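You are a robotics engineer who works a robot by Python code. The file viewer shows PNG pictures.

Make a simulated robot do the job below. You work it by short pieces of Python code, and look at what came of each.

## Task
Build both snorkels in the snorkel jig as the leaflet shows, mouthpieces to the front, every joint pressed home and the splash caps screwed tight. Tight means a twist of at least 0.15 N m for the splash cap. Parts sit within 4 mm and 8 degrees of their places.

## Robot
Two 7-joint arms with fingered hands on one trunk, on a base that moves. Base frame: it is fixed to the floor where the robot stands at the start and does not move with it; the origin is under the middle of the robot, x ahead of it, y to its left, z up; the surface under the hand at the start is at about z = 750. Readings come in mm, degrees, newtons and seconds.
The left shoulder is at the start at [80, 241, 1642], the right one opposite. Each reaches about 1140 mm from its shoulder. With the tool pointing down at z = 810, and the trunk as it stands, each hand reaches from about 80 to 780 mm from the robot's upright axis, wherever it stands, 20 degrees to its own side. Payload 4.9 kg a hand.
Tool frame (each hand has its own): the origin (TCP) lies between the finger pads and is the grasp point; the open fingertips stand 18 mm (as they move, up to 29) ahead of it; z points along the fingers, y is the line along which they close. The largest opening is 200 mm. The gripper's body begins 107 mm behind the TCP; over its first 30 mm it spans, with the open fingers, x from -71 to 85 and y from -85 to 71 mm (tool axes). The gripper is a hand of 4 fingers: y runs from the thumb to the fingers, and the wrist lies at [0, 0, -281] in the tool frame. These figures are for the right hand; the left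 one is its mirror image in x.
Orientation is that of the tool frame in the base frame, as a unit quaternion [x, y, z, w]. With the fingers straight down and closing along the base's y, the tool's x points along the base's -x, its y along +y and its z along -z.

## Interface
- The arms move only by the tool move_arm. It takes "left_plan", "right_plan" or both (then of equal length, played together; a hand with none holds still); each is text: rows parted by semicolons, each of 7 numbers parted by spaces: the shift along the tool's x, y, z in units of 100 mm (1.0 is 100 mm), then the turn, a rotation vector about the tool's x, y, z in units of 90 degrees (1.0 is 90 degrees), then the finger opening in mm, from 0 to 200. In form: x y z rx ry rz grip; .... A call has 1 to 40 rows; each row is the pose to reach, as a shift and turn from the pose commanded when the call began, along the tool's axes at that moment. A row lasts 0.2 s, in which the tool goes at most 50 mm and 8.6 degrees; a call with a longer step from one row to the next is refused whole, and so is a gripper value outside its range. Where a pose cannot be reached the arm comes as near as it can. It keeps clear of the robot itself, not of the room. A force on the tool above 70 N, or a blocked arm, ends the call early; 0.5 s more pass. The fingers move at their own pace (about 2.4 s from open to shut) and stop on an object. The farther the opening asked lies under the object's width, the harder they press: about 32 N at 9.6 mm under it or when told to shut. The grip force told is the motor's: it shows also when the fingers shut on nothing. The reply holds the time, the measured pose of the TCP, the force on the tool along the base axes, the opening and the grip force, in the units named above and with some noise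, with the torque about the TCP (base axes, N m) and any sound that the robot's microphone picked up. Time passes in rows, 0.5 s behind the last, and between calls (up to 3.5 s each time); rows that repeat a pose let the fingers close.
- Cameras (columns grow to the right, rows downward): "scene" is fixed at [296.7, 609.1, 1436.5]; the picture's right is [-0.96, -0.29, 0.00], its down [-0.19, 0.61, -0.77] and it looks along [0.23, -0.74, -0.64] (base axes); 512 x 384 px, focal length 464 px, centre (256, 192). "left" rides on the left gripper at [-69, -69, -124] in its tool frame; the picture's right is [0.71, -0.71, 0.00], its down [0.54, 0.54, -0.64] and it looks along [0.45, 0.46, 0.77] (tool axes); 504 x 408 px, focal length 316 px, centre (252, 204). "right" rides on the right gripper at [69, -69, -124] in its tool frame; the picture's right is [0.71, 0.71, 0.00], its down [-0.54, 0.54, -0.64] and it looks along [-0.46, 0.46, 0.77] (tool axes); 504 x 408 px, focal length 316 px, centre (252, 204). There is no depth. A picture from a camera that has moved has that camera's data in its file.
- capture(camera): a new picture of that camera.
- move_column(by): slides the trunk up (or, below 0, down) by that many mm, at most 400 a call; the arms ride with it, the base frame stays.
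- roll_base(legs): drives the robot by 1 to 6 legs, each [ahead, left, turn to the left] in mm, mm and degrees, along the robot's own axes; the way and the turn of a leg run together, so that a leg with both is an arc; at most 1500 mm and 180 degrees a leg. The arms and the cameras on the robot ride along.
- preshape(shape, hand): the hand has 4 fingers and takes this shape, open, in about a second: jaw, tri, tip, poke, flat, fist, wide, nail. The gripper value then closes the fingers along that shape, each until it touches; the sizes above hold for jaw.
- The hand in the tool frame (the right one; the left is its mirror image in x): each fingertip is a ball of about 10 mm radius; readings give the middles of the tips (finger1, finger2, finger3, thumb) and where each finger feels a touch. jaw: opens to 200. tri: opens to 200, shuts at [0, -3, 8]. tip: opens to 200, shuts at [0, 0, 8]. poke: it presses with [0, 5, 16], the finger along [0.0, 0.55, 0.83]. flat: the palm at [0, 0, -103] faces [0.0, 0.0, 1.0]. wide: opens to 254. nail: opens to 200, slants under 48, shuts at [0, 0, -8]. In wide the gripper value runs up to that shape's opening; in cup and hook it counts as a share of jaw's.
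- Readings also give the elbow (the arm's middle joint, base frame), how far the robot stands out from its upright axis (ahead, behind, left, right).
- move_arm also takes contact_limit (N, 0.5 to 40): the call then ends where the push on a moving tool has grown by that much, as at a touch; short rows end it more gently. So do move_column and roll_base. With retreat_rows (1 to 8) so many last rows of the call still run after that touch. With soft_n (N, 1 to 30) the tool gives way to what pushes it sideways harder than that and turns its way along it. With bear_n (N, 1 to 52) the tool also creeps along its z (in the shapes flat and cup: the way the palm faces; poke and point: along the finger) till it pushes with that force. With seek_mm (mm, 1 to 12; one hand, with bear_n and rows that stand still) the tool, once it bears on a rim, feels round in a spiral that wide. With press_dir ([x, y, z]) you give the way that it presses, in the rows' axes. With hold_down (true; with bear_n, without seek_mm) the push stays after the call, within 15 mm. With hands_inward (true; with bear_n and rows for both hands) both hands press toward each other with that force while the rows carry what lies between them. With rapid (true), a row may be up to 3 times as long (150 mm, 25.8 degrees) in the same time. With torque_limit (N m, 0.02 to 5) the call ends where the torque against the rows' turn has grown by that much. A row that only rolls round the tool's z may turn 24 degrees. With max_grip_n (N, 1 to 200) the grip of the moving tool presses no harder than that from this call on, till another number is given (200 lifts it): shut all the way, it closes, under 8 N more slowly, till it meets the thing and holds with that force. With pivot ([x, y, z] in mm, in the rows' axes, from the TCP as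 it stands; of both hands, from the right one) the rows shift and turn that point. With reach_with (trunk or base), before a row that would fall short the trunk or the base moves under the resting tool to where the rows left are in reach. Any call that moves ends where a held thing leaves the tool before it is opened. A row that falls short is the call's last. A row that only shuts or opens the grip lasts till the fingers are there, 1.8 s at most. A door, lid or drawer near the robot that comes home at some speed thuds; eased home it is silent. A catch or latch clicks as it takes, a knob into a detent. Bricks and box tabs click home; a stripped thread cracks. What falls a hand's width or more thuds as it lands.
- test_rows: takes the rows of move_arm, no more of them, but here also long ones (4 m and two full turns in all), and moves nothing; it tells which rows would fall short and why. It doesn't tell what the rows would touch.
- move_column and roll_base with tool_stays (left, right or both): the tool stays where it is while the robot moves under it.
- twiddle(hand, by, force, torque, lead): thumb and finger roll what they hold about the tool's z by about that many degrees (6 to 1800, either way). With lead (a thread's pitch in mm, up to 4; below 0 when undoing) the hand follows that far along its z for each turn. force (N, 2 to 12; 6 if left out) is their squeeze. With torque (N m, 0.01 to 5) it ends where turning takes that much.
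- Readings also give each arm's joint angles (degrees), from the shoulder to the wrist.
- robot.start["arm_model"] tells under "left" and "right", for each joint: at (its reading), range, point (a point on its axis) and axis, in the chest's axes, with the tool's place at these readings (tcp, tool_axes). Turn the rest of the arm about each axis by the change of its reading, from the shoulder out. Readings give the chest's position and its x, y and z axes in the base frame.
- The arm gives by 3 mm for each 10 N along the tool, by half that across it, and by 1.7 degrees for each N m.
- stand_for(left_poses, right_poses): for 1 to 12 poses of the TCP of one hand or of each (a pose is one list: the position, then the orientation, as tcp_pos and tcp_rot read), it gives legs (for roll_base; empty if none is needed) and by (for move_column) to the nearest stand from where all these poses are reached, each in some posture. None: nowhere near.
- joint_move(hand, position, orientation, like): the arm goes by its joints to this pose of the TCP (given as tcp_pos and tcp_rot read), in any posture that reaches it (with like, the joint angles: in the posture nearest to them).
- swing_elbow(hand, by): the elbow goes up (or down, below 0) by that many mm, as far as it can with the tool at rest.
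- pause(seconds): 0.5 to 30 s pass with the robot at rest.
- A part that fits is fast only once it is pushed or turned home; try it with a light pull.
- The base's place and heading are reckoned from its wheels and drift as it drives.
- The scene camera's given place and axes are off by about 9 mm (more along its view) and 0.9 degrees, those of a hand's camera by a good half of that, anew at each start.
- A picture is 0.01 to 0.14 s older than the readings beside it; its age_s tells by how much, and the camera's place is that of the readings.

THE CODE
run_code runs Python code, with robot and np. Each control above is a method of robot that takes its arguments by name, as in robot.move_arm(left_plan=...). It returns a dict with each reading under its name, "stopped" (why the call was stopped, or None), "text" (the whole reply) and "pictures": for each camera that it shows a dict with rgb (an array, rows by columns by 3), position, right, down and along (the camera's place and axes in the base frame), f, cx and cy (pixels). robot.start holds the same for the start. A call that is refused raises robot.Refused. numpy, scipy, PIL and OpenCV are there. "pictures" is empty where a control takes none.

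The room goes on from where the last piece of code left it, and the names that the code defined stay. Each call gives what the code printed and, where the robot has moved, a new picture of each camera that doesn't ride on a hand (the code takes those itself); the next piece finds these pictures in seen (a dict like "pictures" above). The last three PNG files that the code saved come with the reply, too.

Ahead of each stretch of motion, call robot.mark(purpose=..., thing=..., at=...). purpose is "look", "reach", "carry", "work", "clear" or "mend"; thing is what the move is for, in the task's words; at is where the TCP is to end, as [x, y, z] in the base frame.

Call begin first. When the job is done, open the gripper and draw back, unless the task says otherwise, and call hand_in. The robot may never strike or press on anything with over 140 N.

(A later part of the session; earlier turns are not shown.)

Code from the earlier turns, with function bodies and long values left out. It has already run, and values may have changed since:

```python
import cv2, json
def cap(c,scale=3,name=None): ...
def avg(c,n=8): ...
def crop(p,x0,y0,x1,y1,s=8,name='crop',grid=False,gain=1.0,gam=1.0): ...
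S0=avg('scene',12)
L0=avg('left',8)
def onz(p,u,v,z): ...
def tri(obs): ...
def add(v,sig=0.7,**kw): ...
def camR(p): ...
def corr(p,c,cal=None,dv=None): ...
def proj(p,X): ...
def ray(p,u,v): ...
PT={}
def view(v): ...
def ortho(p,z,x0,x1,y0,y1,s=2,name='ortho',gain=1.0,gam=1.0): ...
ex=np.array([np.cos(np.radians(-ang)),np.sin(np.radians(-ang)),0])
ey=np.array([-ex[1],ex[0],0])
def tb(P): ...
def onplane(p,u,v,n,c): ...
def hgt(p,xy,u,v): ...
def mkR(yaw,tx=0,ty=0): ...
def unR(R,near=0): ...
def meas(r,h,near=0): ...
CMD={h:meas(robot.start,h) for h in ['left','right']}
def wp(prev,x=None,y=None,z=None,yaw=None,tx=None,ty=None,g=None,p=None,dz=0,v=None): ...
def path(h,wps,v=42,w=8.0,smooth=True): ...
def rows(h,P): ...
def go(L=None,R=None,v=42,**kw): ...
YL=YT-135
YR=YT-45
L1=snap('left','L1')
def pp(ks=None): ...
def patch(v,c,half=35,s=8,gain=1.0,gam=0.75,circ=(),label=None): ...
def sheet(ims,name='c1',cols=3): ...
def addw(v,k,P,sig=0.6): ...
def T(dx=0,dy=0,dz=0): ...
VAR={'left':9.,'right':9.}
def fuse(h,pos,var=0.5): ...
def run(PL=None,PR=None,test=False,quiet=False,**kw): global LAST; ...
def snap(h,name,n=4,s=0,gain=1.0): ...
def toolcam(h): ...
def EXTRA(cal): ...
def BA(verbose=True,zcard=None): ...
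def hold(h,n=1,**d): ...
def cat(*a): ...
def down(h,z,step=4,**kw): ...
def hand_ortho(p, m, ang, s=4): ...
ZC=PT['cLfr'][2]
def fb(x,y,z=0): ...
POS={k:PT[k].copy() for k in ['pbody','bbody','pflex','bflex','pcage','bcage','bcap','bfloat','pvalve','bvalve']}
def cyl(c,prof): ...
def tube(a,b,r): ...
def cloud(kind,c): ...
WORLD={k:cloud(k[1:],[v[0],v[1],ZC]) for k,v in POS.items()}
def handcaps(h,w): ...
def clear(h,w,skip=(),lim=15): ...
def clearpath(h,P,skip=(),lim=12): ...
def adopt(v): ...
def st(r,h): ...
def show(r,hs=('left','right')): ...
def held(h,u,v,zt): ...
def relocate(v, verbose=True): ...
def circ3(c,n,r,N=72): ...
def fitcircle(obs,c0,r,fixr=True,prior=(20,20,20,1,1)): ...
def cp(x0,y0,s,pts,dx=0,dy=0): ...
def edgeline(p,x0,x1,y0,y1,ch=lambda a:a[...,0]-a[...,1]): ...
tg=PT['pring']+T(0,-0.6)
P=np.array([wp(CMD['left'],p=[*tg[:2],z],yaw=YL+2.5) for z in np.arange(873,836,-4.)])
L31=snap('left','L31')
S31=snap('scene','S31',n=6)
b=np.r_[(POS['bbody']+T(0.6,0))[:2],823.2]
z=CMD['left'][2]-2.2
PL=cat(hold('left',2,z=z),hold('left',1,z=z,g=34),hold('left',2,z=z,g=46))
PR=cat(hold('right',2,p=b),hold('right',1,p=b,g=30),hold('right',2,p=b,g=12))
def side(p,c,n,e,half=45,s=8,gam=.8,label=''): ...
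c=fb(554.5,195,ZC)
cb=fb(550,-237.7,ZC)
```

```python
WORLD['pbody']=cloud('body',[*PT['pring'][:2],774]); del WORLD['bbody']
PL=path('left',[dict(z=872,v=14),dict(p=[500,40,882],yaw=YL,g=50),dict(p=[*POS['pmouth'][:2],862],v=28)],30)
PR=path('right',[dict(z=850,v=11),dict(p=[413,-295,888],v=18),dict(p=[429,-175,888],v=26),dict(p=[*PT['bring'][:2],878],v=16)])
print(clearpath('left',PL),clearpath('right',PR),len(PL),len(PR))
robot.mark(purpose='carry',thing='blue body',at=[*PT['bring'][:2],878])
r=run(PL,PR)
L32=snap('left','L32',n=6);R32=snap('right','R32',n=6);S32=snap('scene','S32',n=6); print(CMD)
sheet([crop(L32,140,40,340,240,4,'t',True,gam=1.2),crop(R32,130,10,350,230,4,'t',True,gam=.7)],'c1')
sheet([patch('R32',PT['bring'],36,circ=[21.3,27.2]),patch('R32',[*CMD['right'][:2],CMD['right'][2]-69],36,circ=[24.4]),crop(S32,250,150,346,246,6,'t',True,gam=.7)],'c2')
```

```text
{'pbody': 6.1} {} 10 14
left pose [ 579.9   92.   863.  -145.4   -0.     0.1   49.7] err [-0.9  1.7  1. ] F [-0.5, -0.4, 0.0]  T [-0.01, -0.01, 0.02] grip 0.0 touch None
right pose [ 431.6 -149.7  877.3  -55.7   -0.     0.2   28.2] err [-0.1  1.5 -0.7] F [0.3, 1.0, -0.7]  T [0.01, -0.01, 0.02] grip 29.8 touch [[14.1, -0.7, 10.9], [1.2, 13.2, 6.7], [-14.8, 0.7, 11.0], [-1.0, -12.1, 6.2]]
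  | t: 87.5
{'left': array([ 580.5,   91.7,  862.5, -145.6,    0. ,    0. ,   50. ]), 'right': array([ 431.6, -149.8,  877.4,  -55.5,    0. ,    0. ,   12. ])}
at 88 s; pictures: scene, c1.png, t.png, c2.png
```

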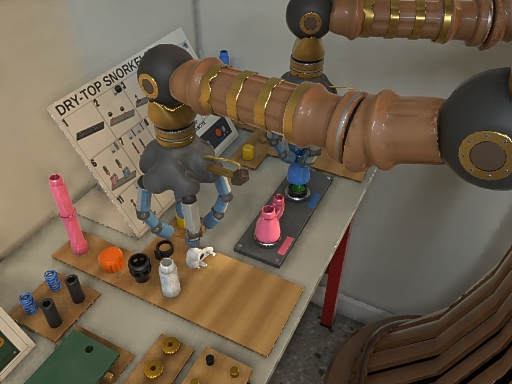

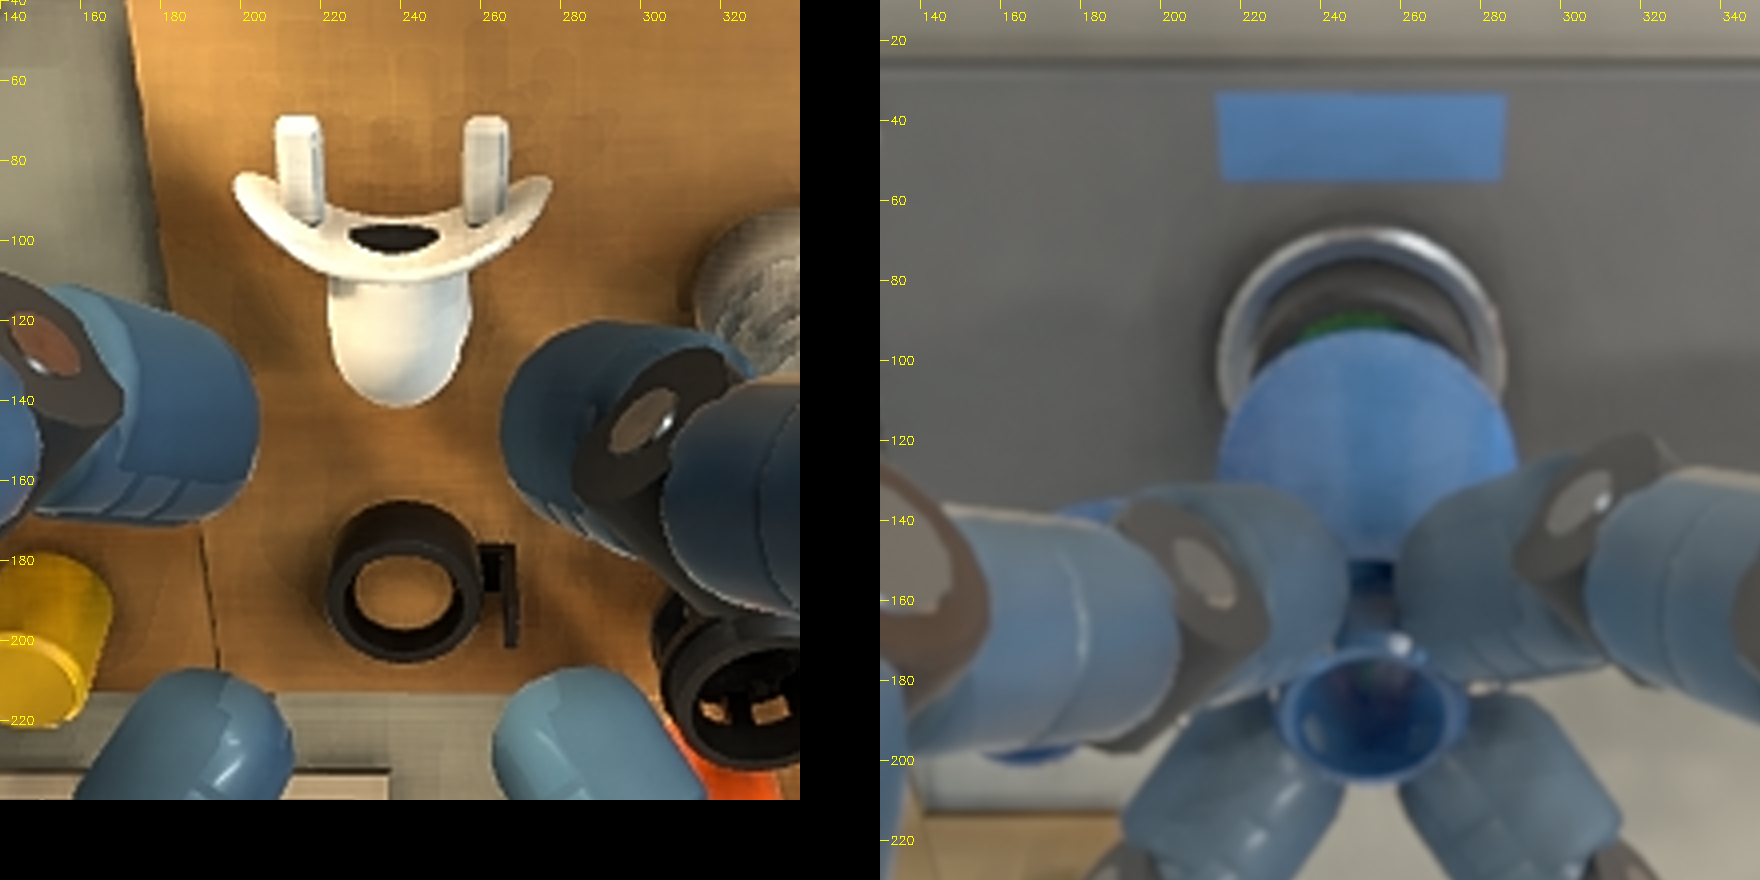

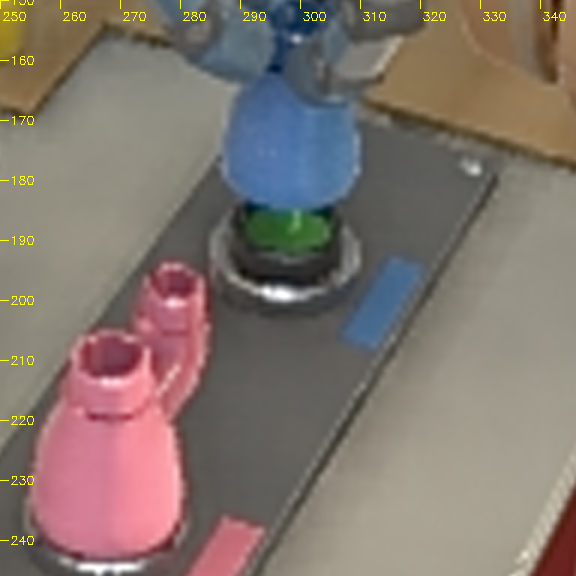

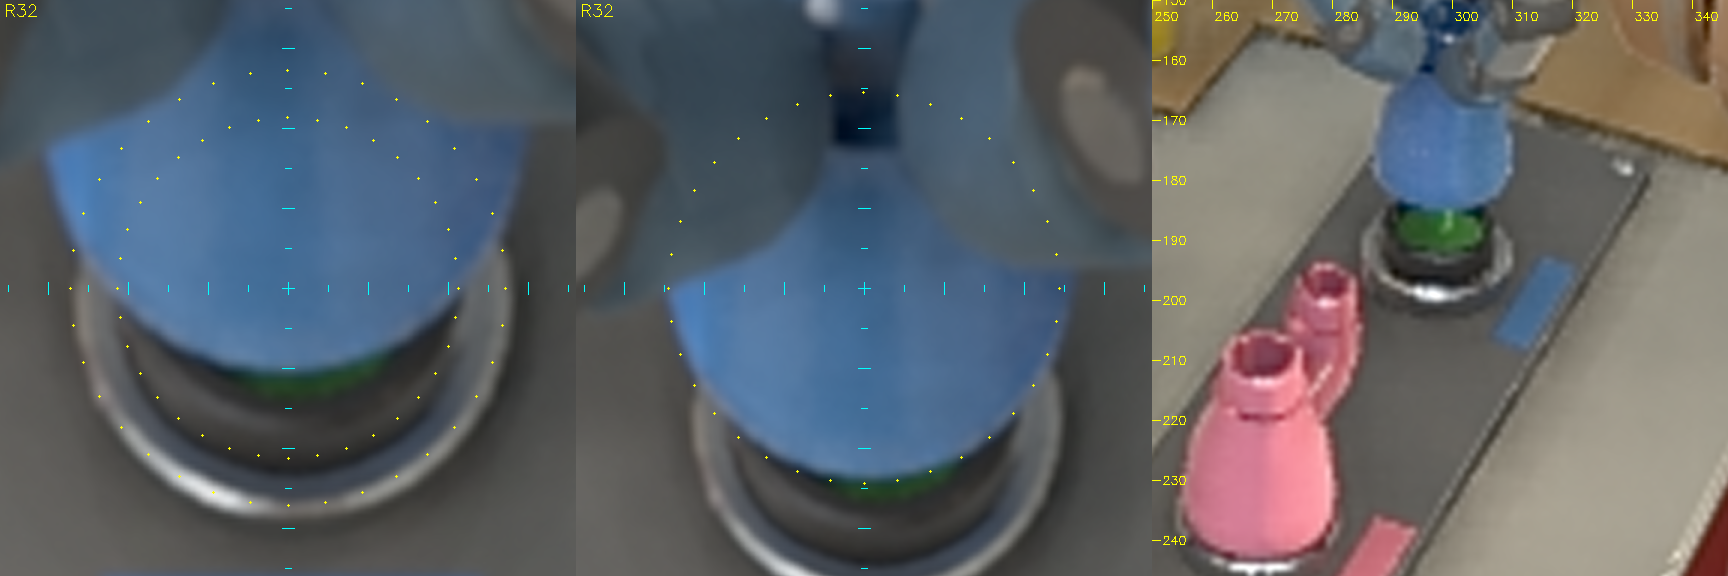

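```python
add('R32',sig=0.4,lb1=(213.8,33),lb2=(287,33.4),lb3=(285.6,55.3),lb4=(215.5,55)); relocate('R32')
zt=CMD['right'][2]-1.2
q=view('R32'); c=np.r_[CMD['right'][:2],zt]
sheet([patch('R32',c,20,12,circ=[10,12]),patch('R32',c+T(0,-48,-7),20,12,circ=[8,10.5]),patch('L28',POS['pbody']+T(-1.3,-48,-7),20,12,circ=[8,10.5])],'c1')
def TR(*obs):
    X,e=tri([(view(v),u,w) for v,u,w in obs]); return tb(X),np.round(np.abs(e).max(),1)
print('lug L',TR(('L32',261.5,69.5),('L0',337.5,79),('L1',246.8,236.3),('S0',206,265)))
print('lug R',TR(('L32',214.3,69.5),('L0',359.5,65.3),('L1',219.3,236),('S0',214.5,254)))
print('hole',TR(('L32',238.5,99.5),('L1',233.3,248),('S0',201.8,256.5)))
print('flange L',TR(('L32',277,86),('L0',329.5,76.5),('L1',255.5,242)))
print('flange R',TR(('L32',199,85),('L0',365,54.3),('L1',210,242)))
print('flange top',TR(('L32',238.5,110),('L0',345,59),('L1',233.5,257.5)))
print('pink tops',tb(onz(view('S32'),268.5,208.8,842)),tb(onz(view('S32'),279,196.8,835)))
sheet([crop(L0,315,20,375,85,12,'t',True,gam=1.3),crop(L1,205,228,265,293,12,'t',True,gam=1.6),crop(S0,178,238,223,278,16,'t',True,gam=1.3),crop(S0,273,122,318,162,16,'t',True,gam=1)],'c2',2)
```

```text
R32 [ 0.94  0.21 -0.07  0.01 -0.08  0.03] res 0.94 [ 432.7 -149.5  877.4  -55.5    0.     0.    12. ]
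lug L (array([512.8, 211. , 785.5]), np.float64(1.2))
lug R (array([512.8, 181.5, 785.5]), np.float64(0.5))
hole (array([531.5, 195.9, 784.8]), np.float64(0.2))
flange L (array([521.9, 220. , 785.3]), np.float64(0.7))
flange R (array([521.7, 171.2, 785.3]), np.float64(0.5))
flange top (array([534.3, 195.8, 795.8]), np.float64(0.8))
pink tops [452.4  79.2 842. ] [452.2  31.7 835. ]
at 88 s; pictures: c1.png, t.png, c2.png
```

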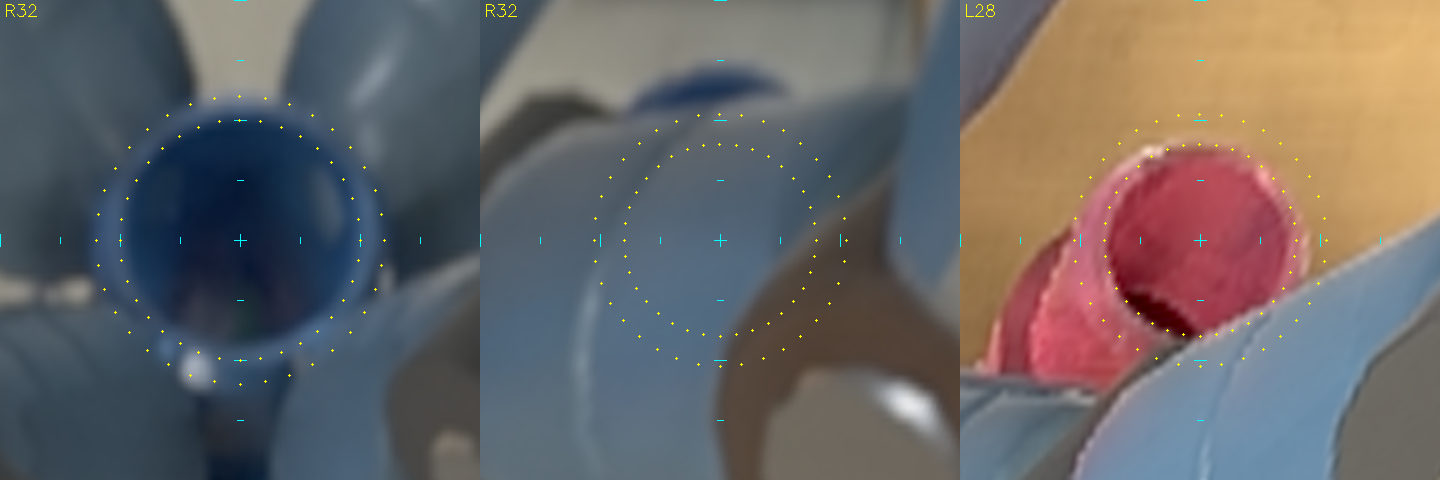

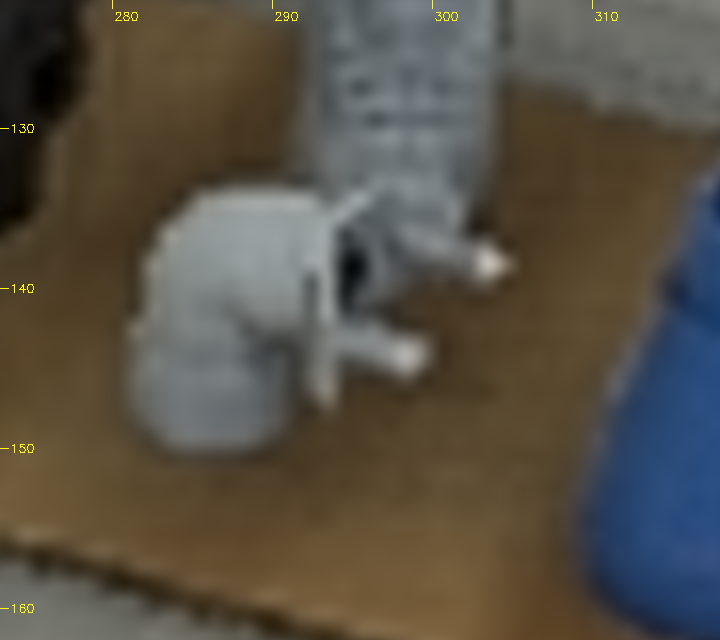

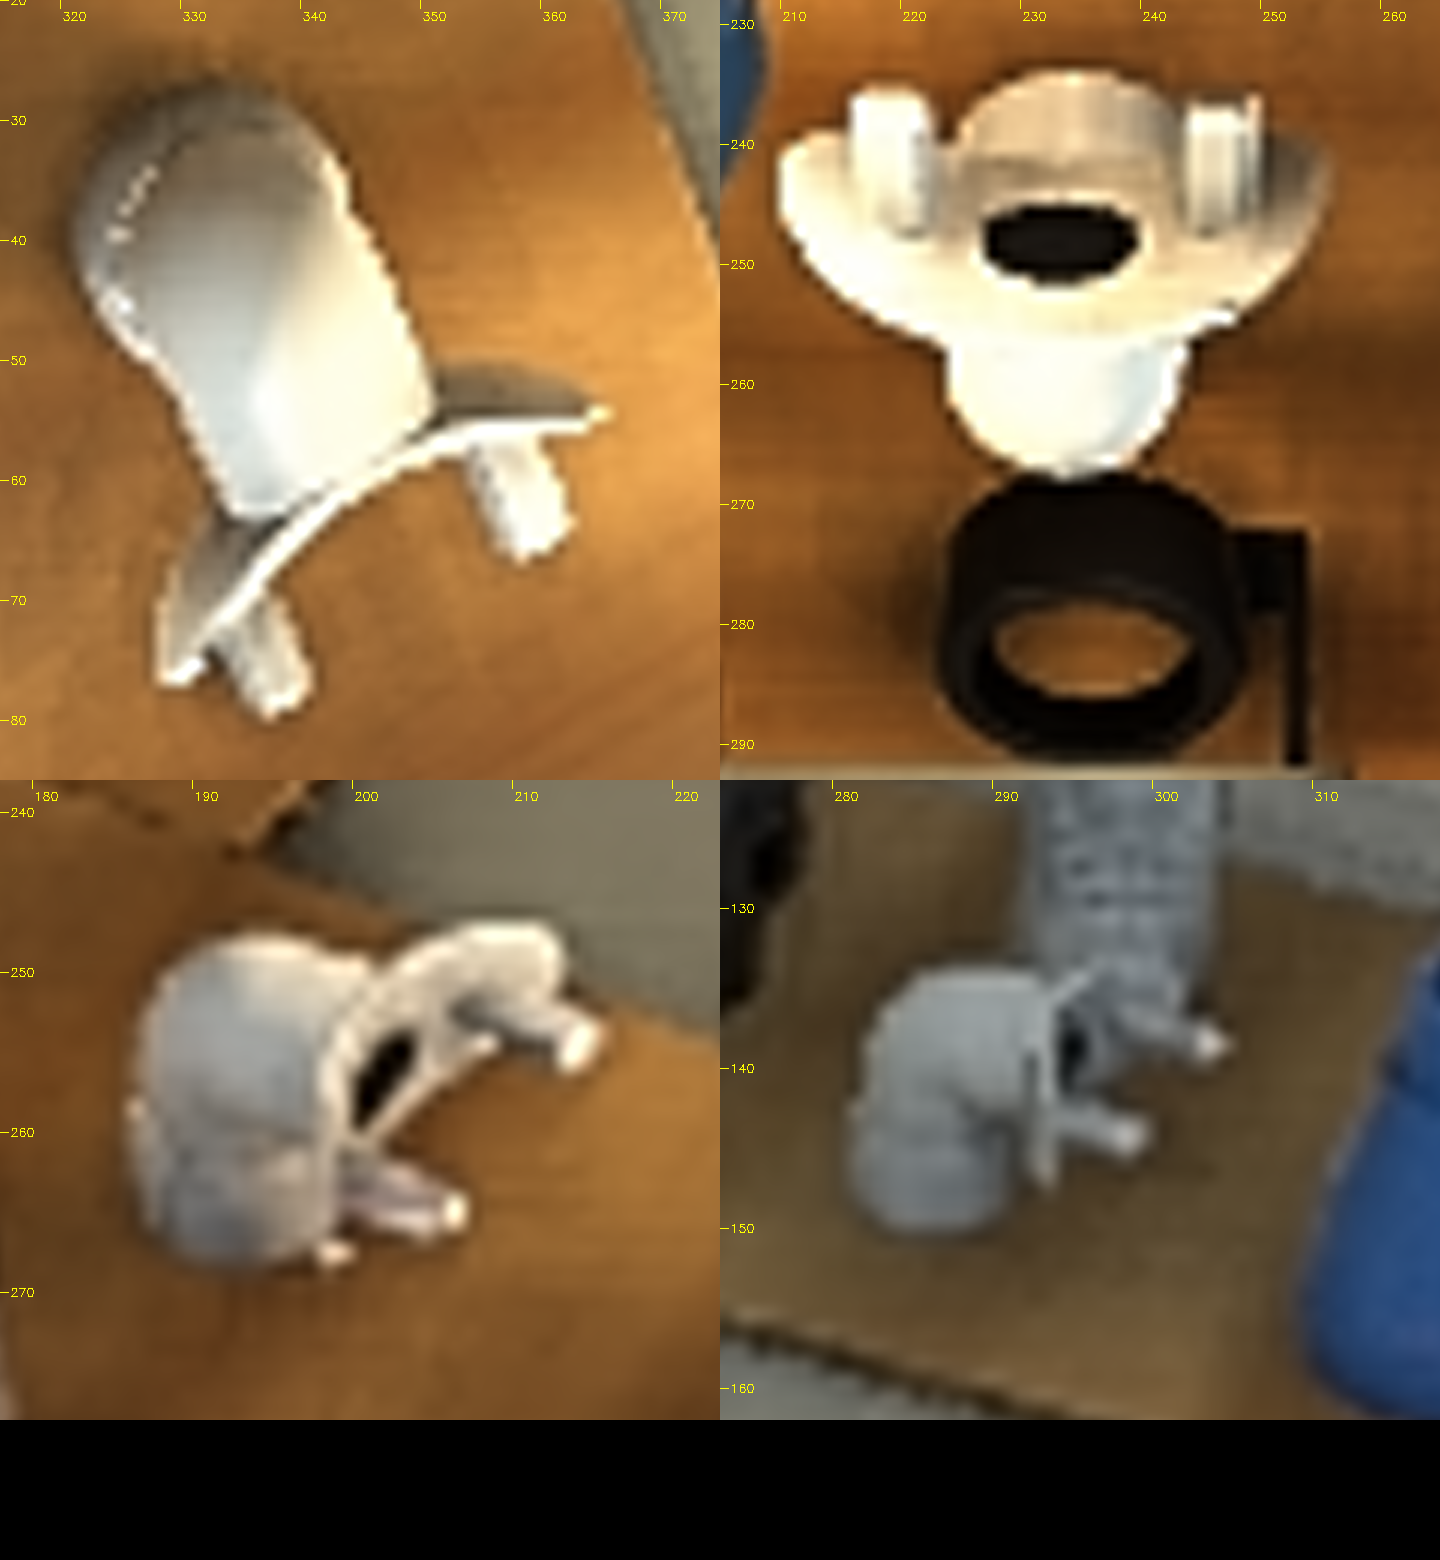

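```python
tg=CMD['right'][:3]+T(-1.8,-1.35)
robot.mark(purpose='carry',thing='blue body',at=[*tg[:2],843])
P=np.array([wp(CMD['right'],p=[*tg[:2],z],yaw=YR-6.5) for z in np.arange(873,836,-4.)])
r=run(None,P,contact_limit=8); CMD['right'][3:6]=[YR-6.5,0,0]
R33=snap('right','R33');S33=snap('scene','S33',n=6); print(CMD['right'])
sheet([crop(R33,130,30,350,230,4,'t',True,gam=.7),crop(S33,265,140,335,220,10,'t',True,gam=.7)],'c1')
```

```text
right pose [ 430.4 -151.2  842.5  -62.3    0.     0.    28.2] err [-0.3 -0.7  5.5] F [1.6, -0.8, -1.4]  T [-0.04, -0.15, 0.01] grip 30.3 touch [[13.7, -0.6, 10.5], [0.7, 14.4, 8.0], [-15.2, 1.3, 10.8], [-1.5, -12.3, 5.7]]
  | t: 90.2 | heard: snap | stopped in row 10 (right hand): the force on the tool changed by as much as was asked; the commanded pose now lies on the row's line, as far along as the tool got
[ 430.2 -151.1  842.9  -62.     0.     0.    12. ]
at 90 s; pictures: scene, t.png, c1.png
```

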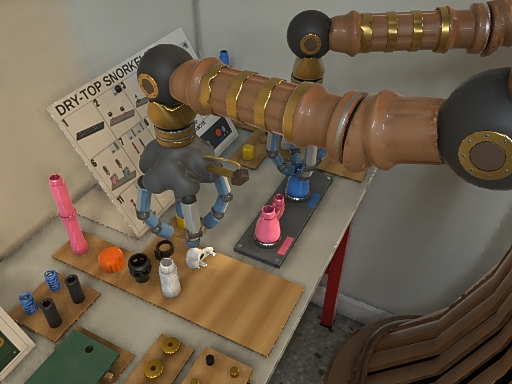

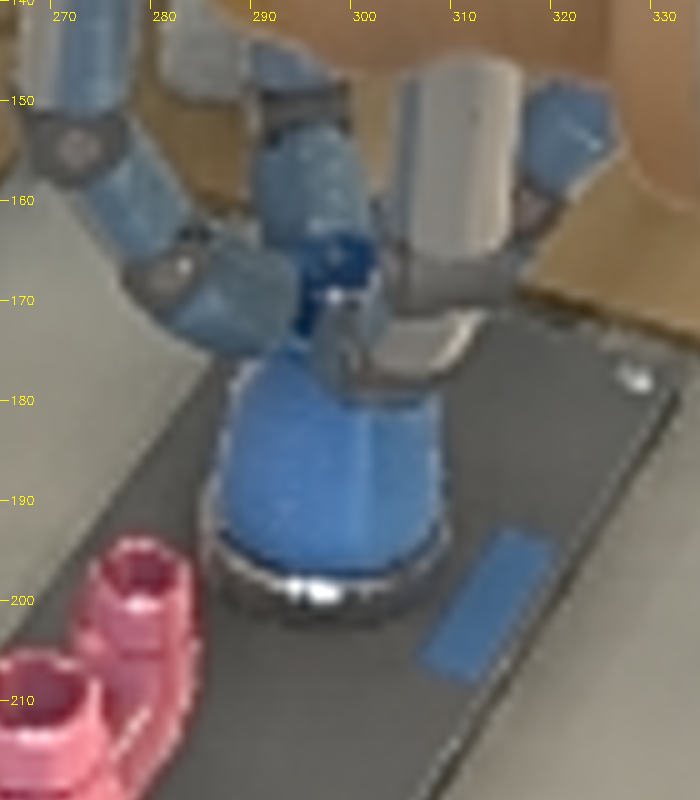

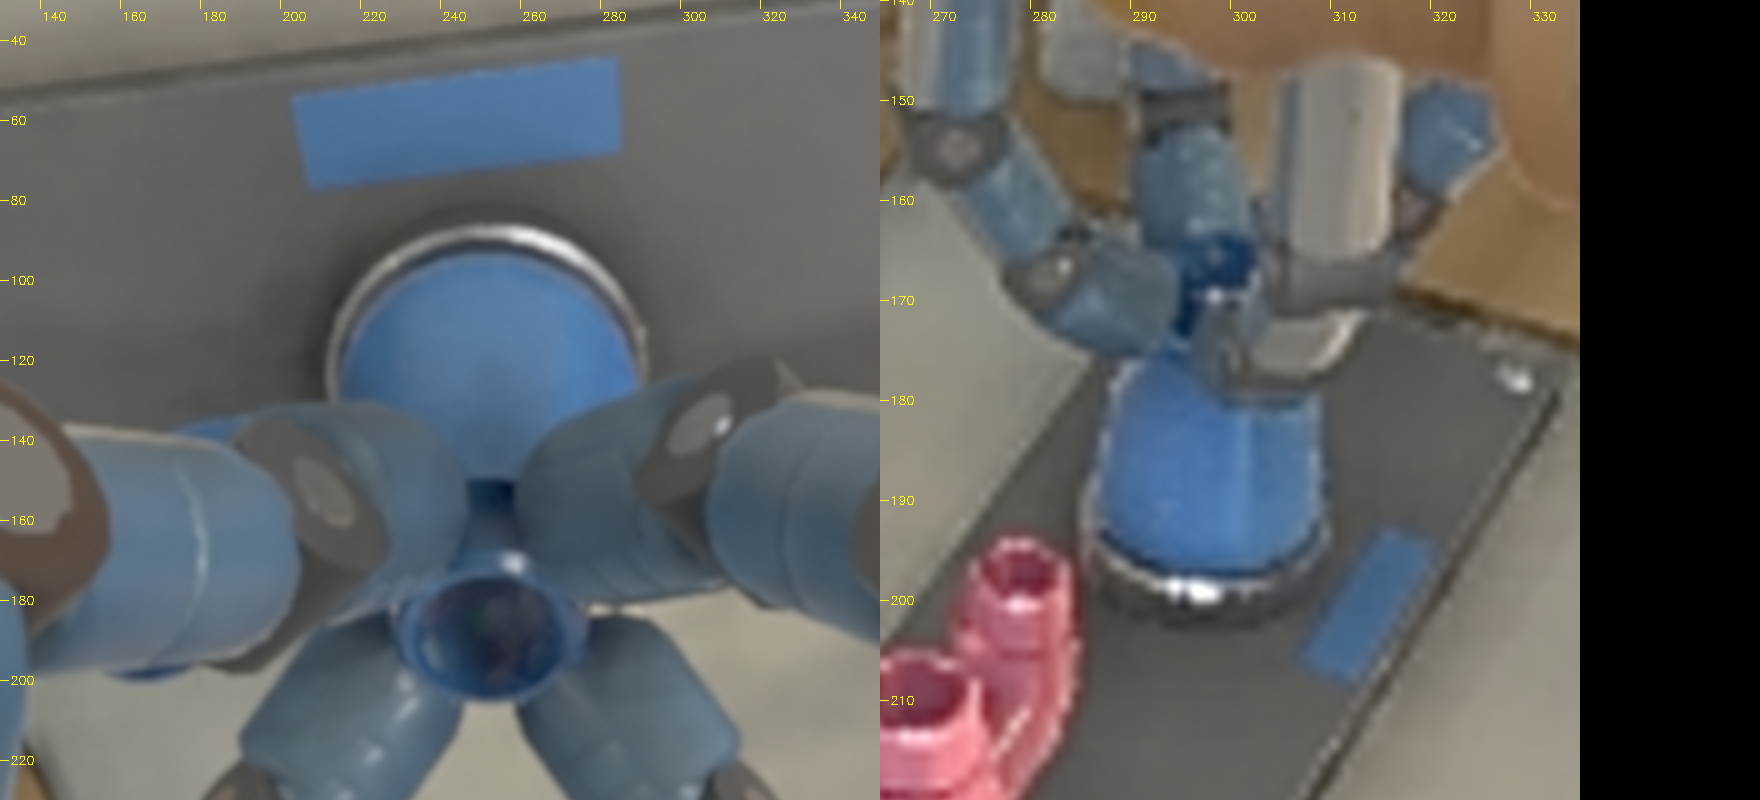

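```python
def pull(h,d=2.2):
    z=CMD[h][2]; P=hold(h,3,z=z+d); r=run(**{('PL' if h=='left' else 'PR'):P}); return r
robot.mark(purpose='work',thing='blue body',at=[*CMD['right'][:2],844])
r=pull('right')
print('base near',tb(onz(view('L1'),234.5,233.7,ZC)),'base far',tb(onz(view('L0'),325,31,ZC)))
def mouthcloud(c):
    c=np.asarray(c,float); t=np.linspace(0,2*np.pi,28,endpoint=False); out=[cyl(np.zeros(3),[(13.3,0),(13.3,17)])]
    for a in np.linspace(0,np.pi/2,8):
        ce=np.array([-14.5+14.5*np.cos(a),0,17+14.5*np.sin(a)]); u=np.array([np.cos(a),0,np.sin(a)]); out.append(ce+11.5*(np.outer(np.cos(t),u)+np.outer(np.sin(t),[0,1,0])))
    for x in (-17,-20): out.append(np.array([x,0,31.5])+11.5*(np.outer(np.cos(t),[0,0,1])+np.outer(np.sin(t),[0,1,0])))
    for y in np.linspace(-24.5,24.5,21):
        hh=12*np.sqrt(1-(y/25.2)**2); out.append(np.array([[-21-11*(y/24.5)**2,y,31.5+z] for z in np.linspace(-hh,hh,7)]))
    for y in (-14.7,14.7): out.append(np.array([[x,y,32] for x in np.linspace(-26,-42,6)]))
    M=np.vstack(out); return c+M[:,0:1]*ex+M[:,1:2]*ey+M[:,2:3]*[0,0,1]
def overlay(v,C,box,s=10,gam=1.3):
    p=view(v); o=crop(p,*box,s,'t',gam=gam); uv=(proj(p,C)-box[:2])*s
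    for u,w in uv: cv2.circle(o,(int(u),int(w)),1,(0,0,255),-1)
    return o
c=fb(554.5,195.7,ZC); C=mouthcloud(c)
sheet([overlay('L0',C,(312,18,374,86),8),overlay('L1',C,(203,218,265,286),8,1.6),overlay('S0',C,(180,238,221,283),12),overlay('L32',C,(190,60,290,150),5)],'c1',2)
```

```text
right pose [ 430.3 -151.1  842.6  -62.3    0.     0.    28.2] err [ 0.1 -0.  -2.5] F [2.5, -1.1, -7.3] [1.56, -1.03, -6.57] T [-0.05, -0.1, 0.0] grip 30.6 touch [[13.4, -0.4, 9.6], [1.1, 13.7, 8.4], [-15.0, 0.7, 11.9], [-1.0, -12.3, 5.9]]
  | t: 90.8
base near [541.  195.6 753.4] base far [563.9 199.2 753.4]
at 91 s; pictures: scene, t.png, c1.png
```

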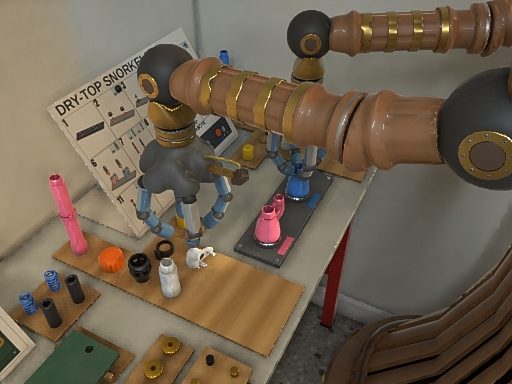

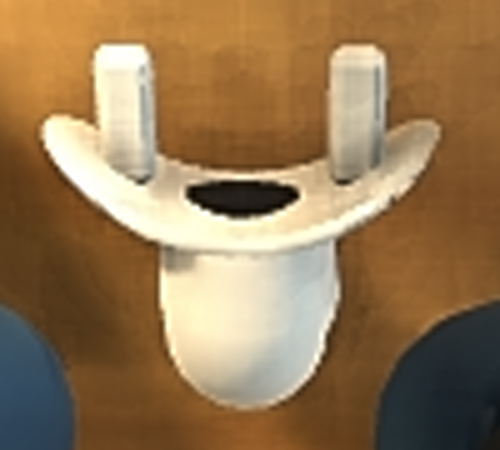

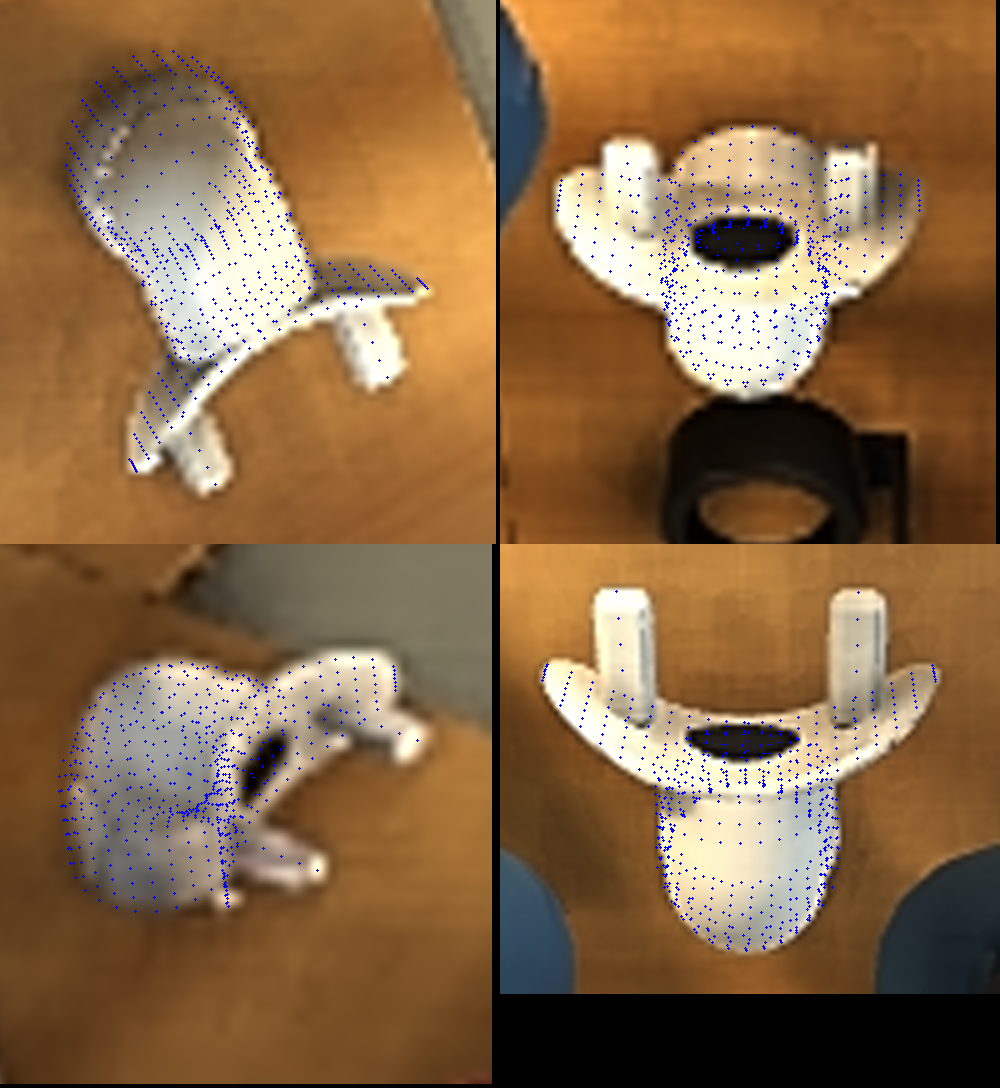

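```python
MC=mouthcloud([0,0,0]); Mt=np.c_[MC@ex,MC@ey,MC[:,2]]
Mt[:,0]+=np.where(Mt[:,0]<-18,0.8,0)
def finger_pts(az,rt):
    e=np.array([np.cos(np.radians(az)),np.sin(np.radians(az)),0]); j3=np.interp(rt,[10,27.5,39,110],[28,46,59,108]); j2=np.interp(rt,[10,27.5,39,110],[54,66,74,98])
    return e*rt+[0,0,-7.5],e*j3+[0,0,9],e*j2+[0,0,47]
def fdist(az,rt,c,rad=11):
    a,b,d=[q+c for q in finger_pts(az,rt)]; v=b-a; t=np.clip((Mt-a)@v/(v@v),0,1); D=np.linalg.norm(Mt-a-t[:,None]*v,axis=1)-rad; i=D.argmin(); return D[i],Mt[i]
for zt in (22,26,30):
  for dl in (4,6,8,10):
    c=np.array([dl,0,zt+7.5]); out=[]
    for az in (45,135):
        for rt in np.arange(45,8,-.5):
            d,P=fdist(az,rt,c)
            if d<0: break
        for r2 in np.arange(rt,8,-.5):
            d,P2=fdist(az,r2,c)
            if d<-3: break
        out.append((rt,P.round(0).tolist(),r2,P2.round(0).tolist()))
    desc={g:round(min(fdist(135,g/2+9.7,c+[0,0,u])[0] for u in range(0,40,2)),1) for g in (36,44,52,60,70)}
    print(zt,dl,out,{k:float(v) for k,v in desc.items()})
```

```text
22 4 [(np.float64(20.0), [10.0, 9.0, 17.0], np.float64(16.0), [10.0, 9.0, 17.0]), (np.float64(45.0), [-31.0, 24.0, 29.0], np.float64(38.0), [-31.0, 24.0, 29.0])] {36: -3.4, 44: -3.4, 52: -3.4, 60: -3.4, 70: -3.0}
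22 6 [(np.float64(18.0), [12.0, 6.0, 17.0], np.float64(14.5), [12.0, 6.0, 17.0]), (np.float64(45.0), [-31.0, 24.0, 29.0], np.float64(24.5), [-9.0, 10.0, 24.0])] {36: -2.8, 44: -2.0, 52: -2.0, 60: -2.0, 70: -2.0}
22 8 [(np.float64(16.5), [12.0, 6.0, 17.0], np.float64(13.0), [12.0, 6.0, 17.0]), (np.float64(42.5), [-31.0, 24.0, 29.0], np.float64(25.0), [-9.0, 10.0, 24.0])] {36: -2.9, 44: -0.6, 52: -0.6, 60: -0.6, 70: -0.6}
22 10 [(np.float64(14.5), [12.0, 6.0, 17.0], np.float64(11.0), [12.0, 6.0, 17.0]), (np.float64(29.0), [-9.0, 10.0, 24.0], np.float64(25.5), [-7.0, 10.0, 23.0])] {36: -2.8, 44: 0.0, 52: 0.8, 60: 0.8, 70: 0.8}
26 4 [(np.float64(18.0), [8.0, 7.0, 22.0], np.float64(14.5), [8.0, 7.0, 22.0]), (np.float64(45.0), [-31.0, 24.0, 29.0], np.float64(43.0), [-31.0, 24.0, 29.0])] {36: -3.2, 44: -3.4, 52: -3.4, 60: -3.4, 70: -3.0}
26 6 [(np.float64(16.5), [10.0, 5.0, 23.0], np.float64(13.0), [10.0, 5.0, 23.0]), (np.float64(45.0), [-31.0, 24.0, 29.0], np.float64(26.0), [-12.0, 11.0, 29.0])] {36: -2.8, 44: -1.9, 52: -2.0, 60: -2.0, 70: -2.0}
26 8 [(np.float64(14.5), [10.0, 5.0, 23.0], np.float64(11.5), [10.0, 5.0, 23.0]), (np.float64(45.0), [-31.0, 24.0, 29.0], np.float64(26.5), [-9.0, 11.0, 28.0])] {36: -2.9, 44: -0.3, 52: -0.6, 60: -0.6, 70: -0.6}
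26 10 [(np.float64(13.0), [10.0, 5.0, 23.0], np.float64(9.5), [10.0, 5.0, 23.0]), (np.float64(30.5), [-12.0, 11.0, 29.0], np.float64(26.5), [-7.0, 11.0, 26.0])] {36: -2.8, 44: 0.0, 52: 0.8, 60: 0.8, 70: 0.8}
30 4 [(np.float64(17.0), [7.0, 7.0, 27.0], np.float64(13.5), [8.0, 5.0, 28.0]), (np.float64(45.0), [-31.0, 24.0, 30.0], np.float64(44.5), [-31.0, 24.0, 30.0])] {36: -2.9, 44: -3.1, 52: -3.4, 60: -3.4, 70: -3.0}
30 6 [(np.float64(15.0), [8.0, 5.0, 28.0], np.float64(12.0), [8.0, 5.0, 28.0]), (np.float64(45.0), [-31.0, 24.0, 30.0], np.float64(27.0), [-14.0, 12.0, 32.0])] {36: -2.8, 44: -1.8, 52: -1.8, 60: -2.0, 70: -2.0}
30 8 [(np.float64(13.5), [8.0, 5.0, 28.0], np.float64(10.0), [8.0, 5.0, 28.0]), (np.float64(45.0), [-31.0, 24.0, 30.0], np.float64(27.0), [-11.0, 12.0, 31.0])] {36: -2.9, 44: -0.3, 52: -0.4, 60: -0.6, 70: -0.6}
30 10 [(np.float64(11.5), [8.0, 5.0, 28.0], np.float64(8.5), [9.0, 3.0, 28.0]), (np.float64(31.5), [-11.0, 12.0, 31.0], np.float64(27.0), [-8.0, 12.0, 30.0])] {36: -2.8, 44: 0.0, 52: 1.1, 60: 0.9, 70: 0.8}
at 91 s; pictures: none, as the robot has not moved
```

```python
robot.mark(purpose='clear',thing='blue body',at=[*CMD['right'][:2],872])
z=CMD['right'][2]-2.2
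r=run(None,cat(hold('right',1,z=z),hold('right',2,z=z,g=46)),quiet=True)
WORLD['bbody']=cloud('body',[*PT['bring'][:2],774])
POS['pmouth']=fb(553.5,195.7,ZC)
PR=path('right',[dict(z=872,v=14),dict(p=[450,-215,885],v=25),dict(p=[*POS['bmouth'][:2],868],yaw=YR+17,v=28)],30)
print(clearpath('right',PR))
robot.mark(purpose='reach',thing='mouthpieces',at=[*POS['bmouth'][:2],868])
r=run(None,PR)
R34=snap('right','R34',n=6)
r=robot.preshape(shape='tip',hand='left'); LAST=r; CMD['left'][6]=200; show(r,['left']); st(r,'left')
S34=snap('scene','S34',n=4,s=3)
sheet([crop(R34,130,20,350,230,4,'t',True,gam=.9)],'c1')
```

```text
{'bbody': 5.8}
right pose [ 497.2 -334.2  867.5  -38.9    0.2    0.4   45.2] err [ 0.1  0.2 -0.5] F [0.2, -0.9, 0.7]  T [0.05, -0.02, -0.03] grip 0.0 touch None
  | t: 95.3
left pose [ 580.    91.7  863.  -145.4    0.1    0.1  190.3] err [0.  0.  0.1] F [0.8, -0.1, -0.1]  T [0.03, -0.02, 0.0] grip 0.0 touch None
  | t: 96.2
   left tips [[-138.2, -0.2, -6.5], [0.1, 107.2, 9.5], [141.7, 0.2, -9.3], [-0.1, -108.8, 7.7]] touch None
at 96 s; pictures: scene, S34.png, t.png, c1.png
```

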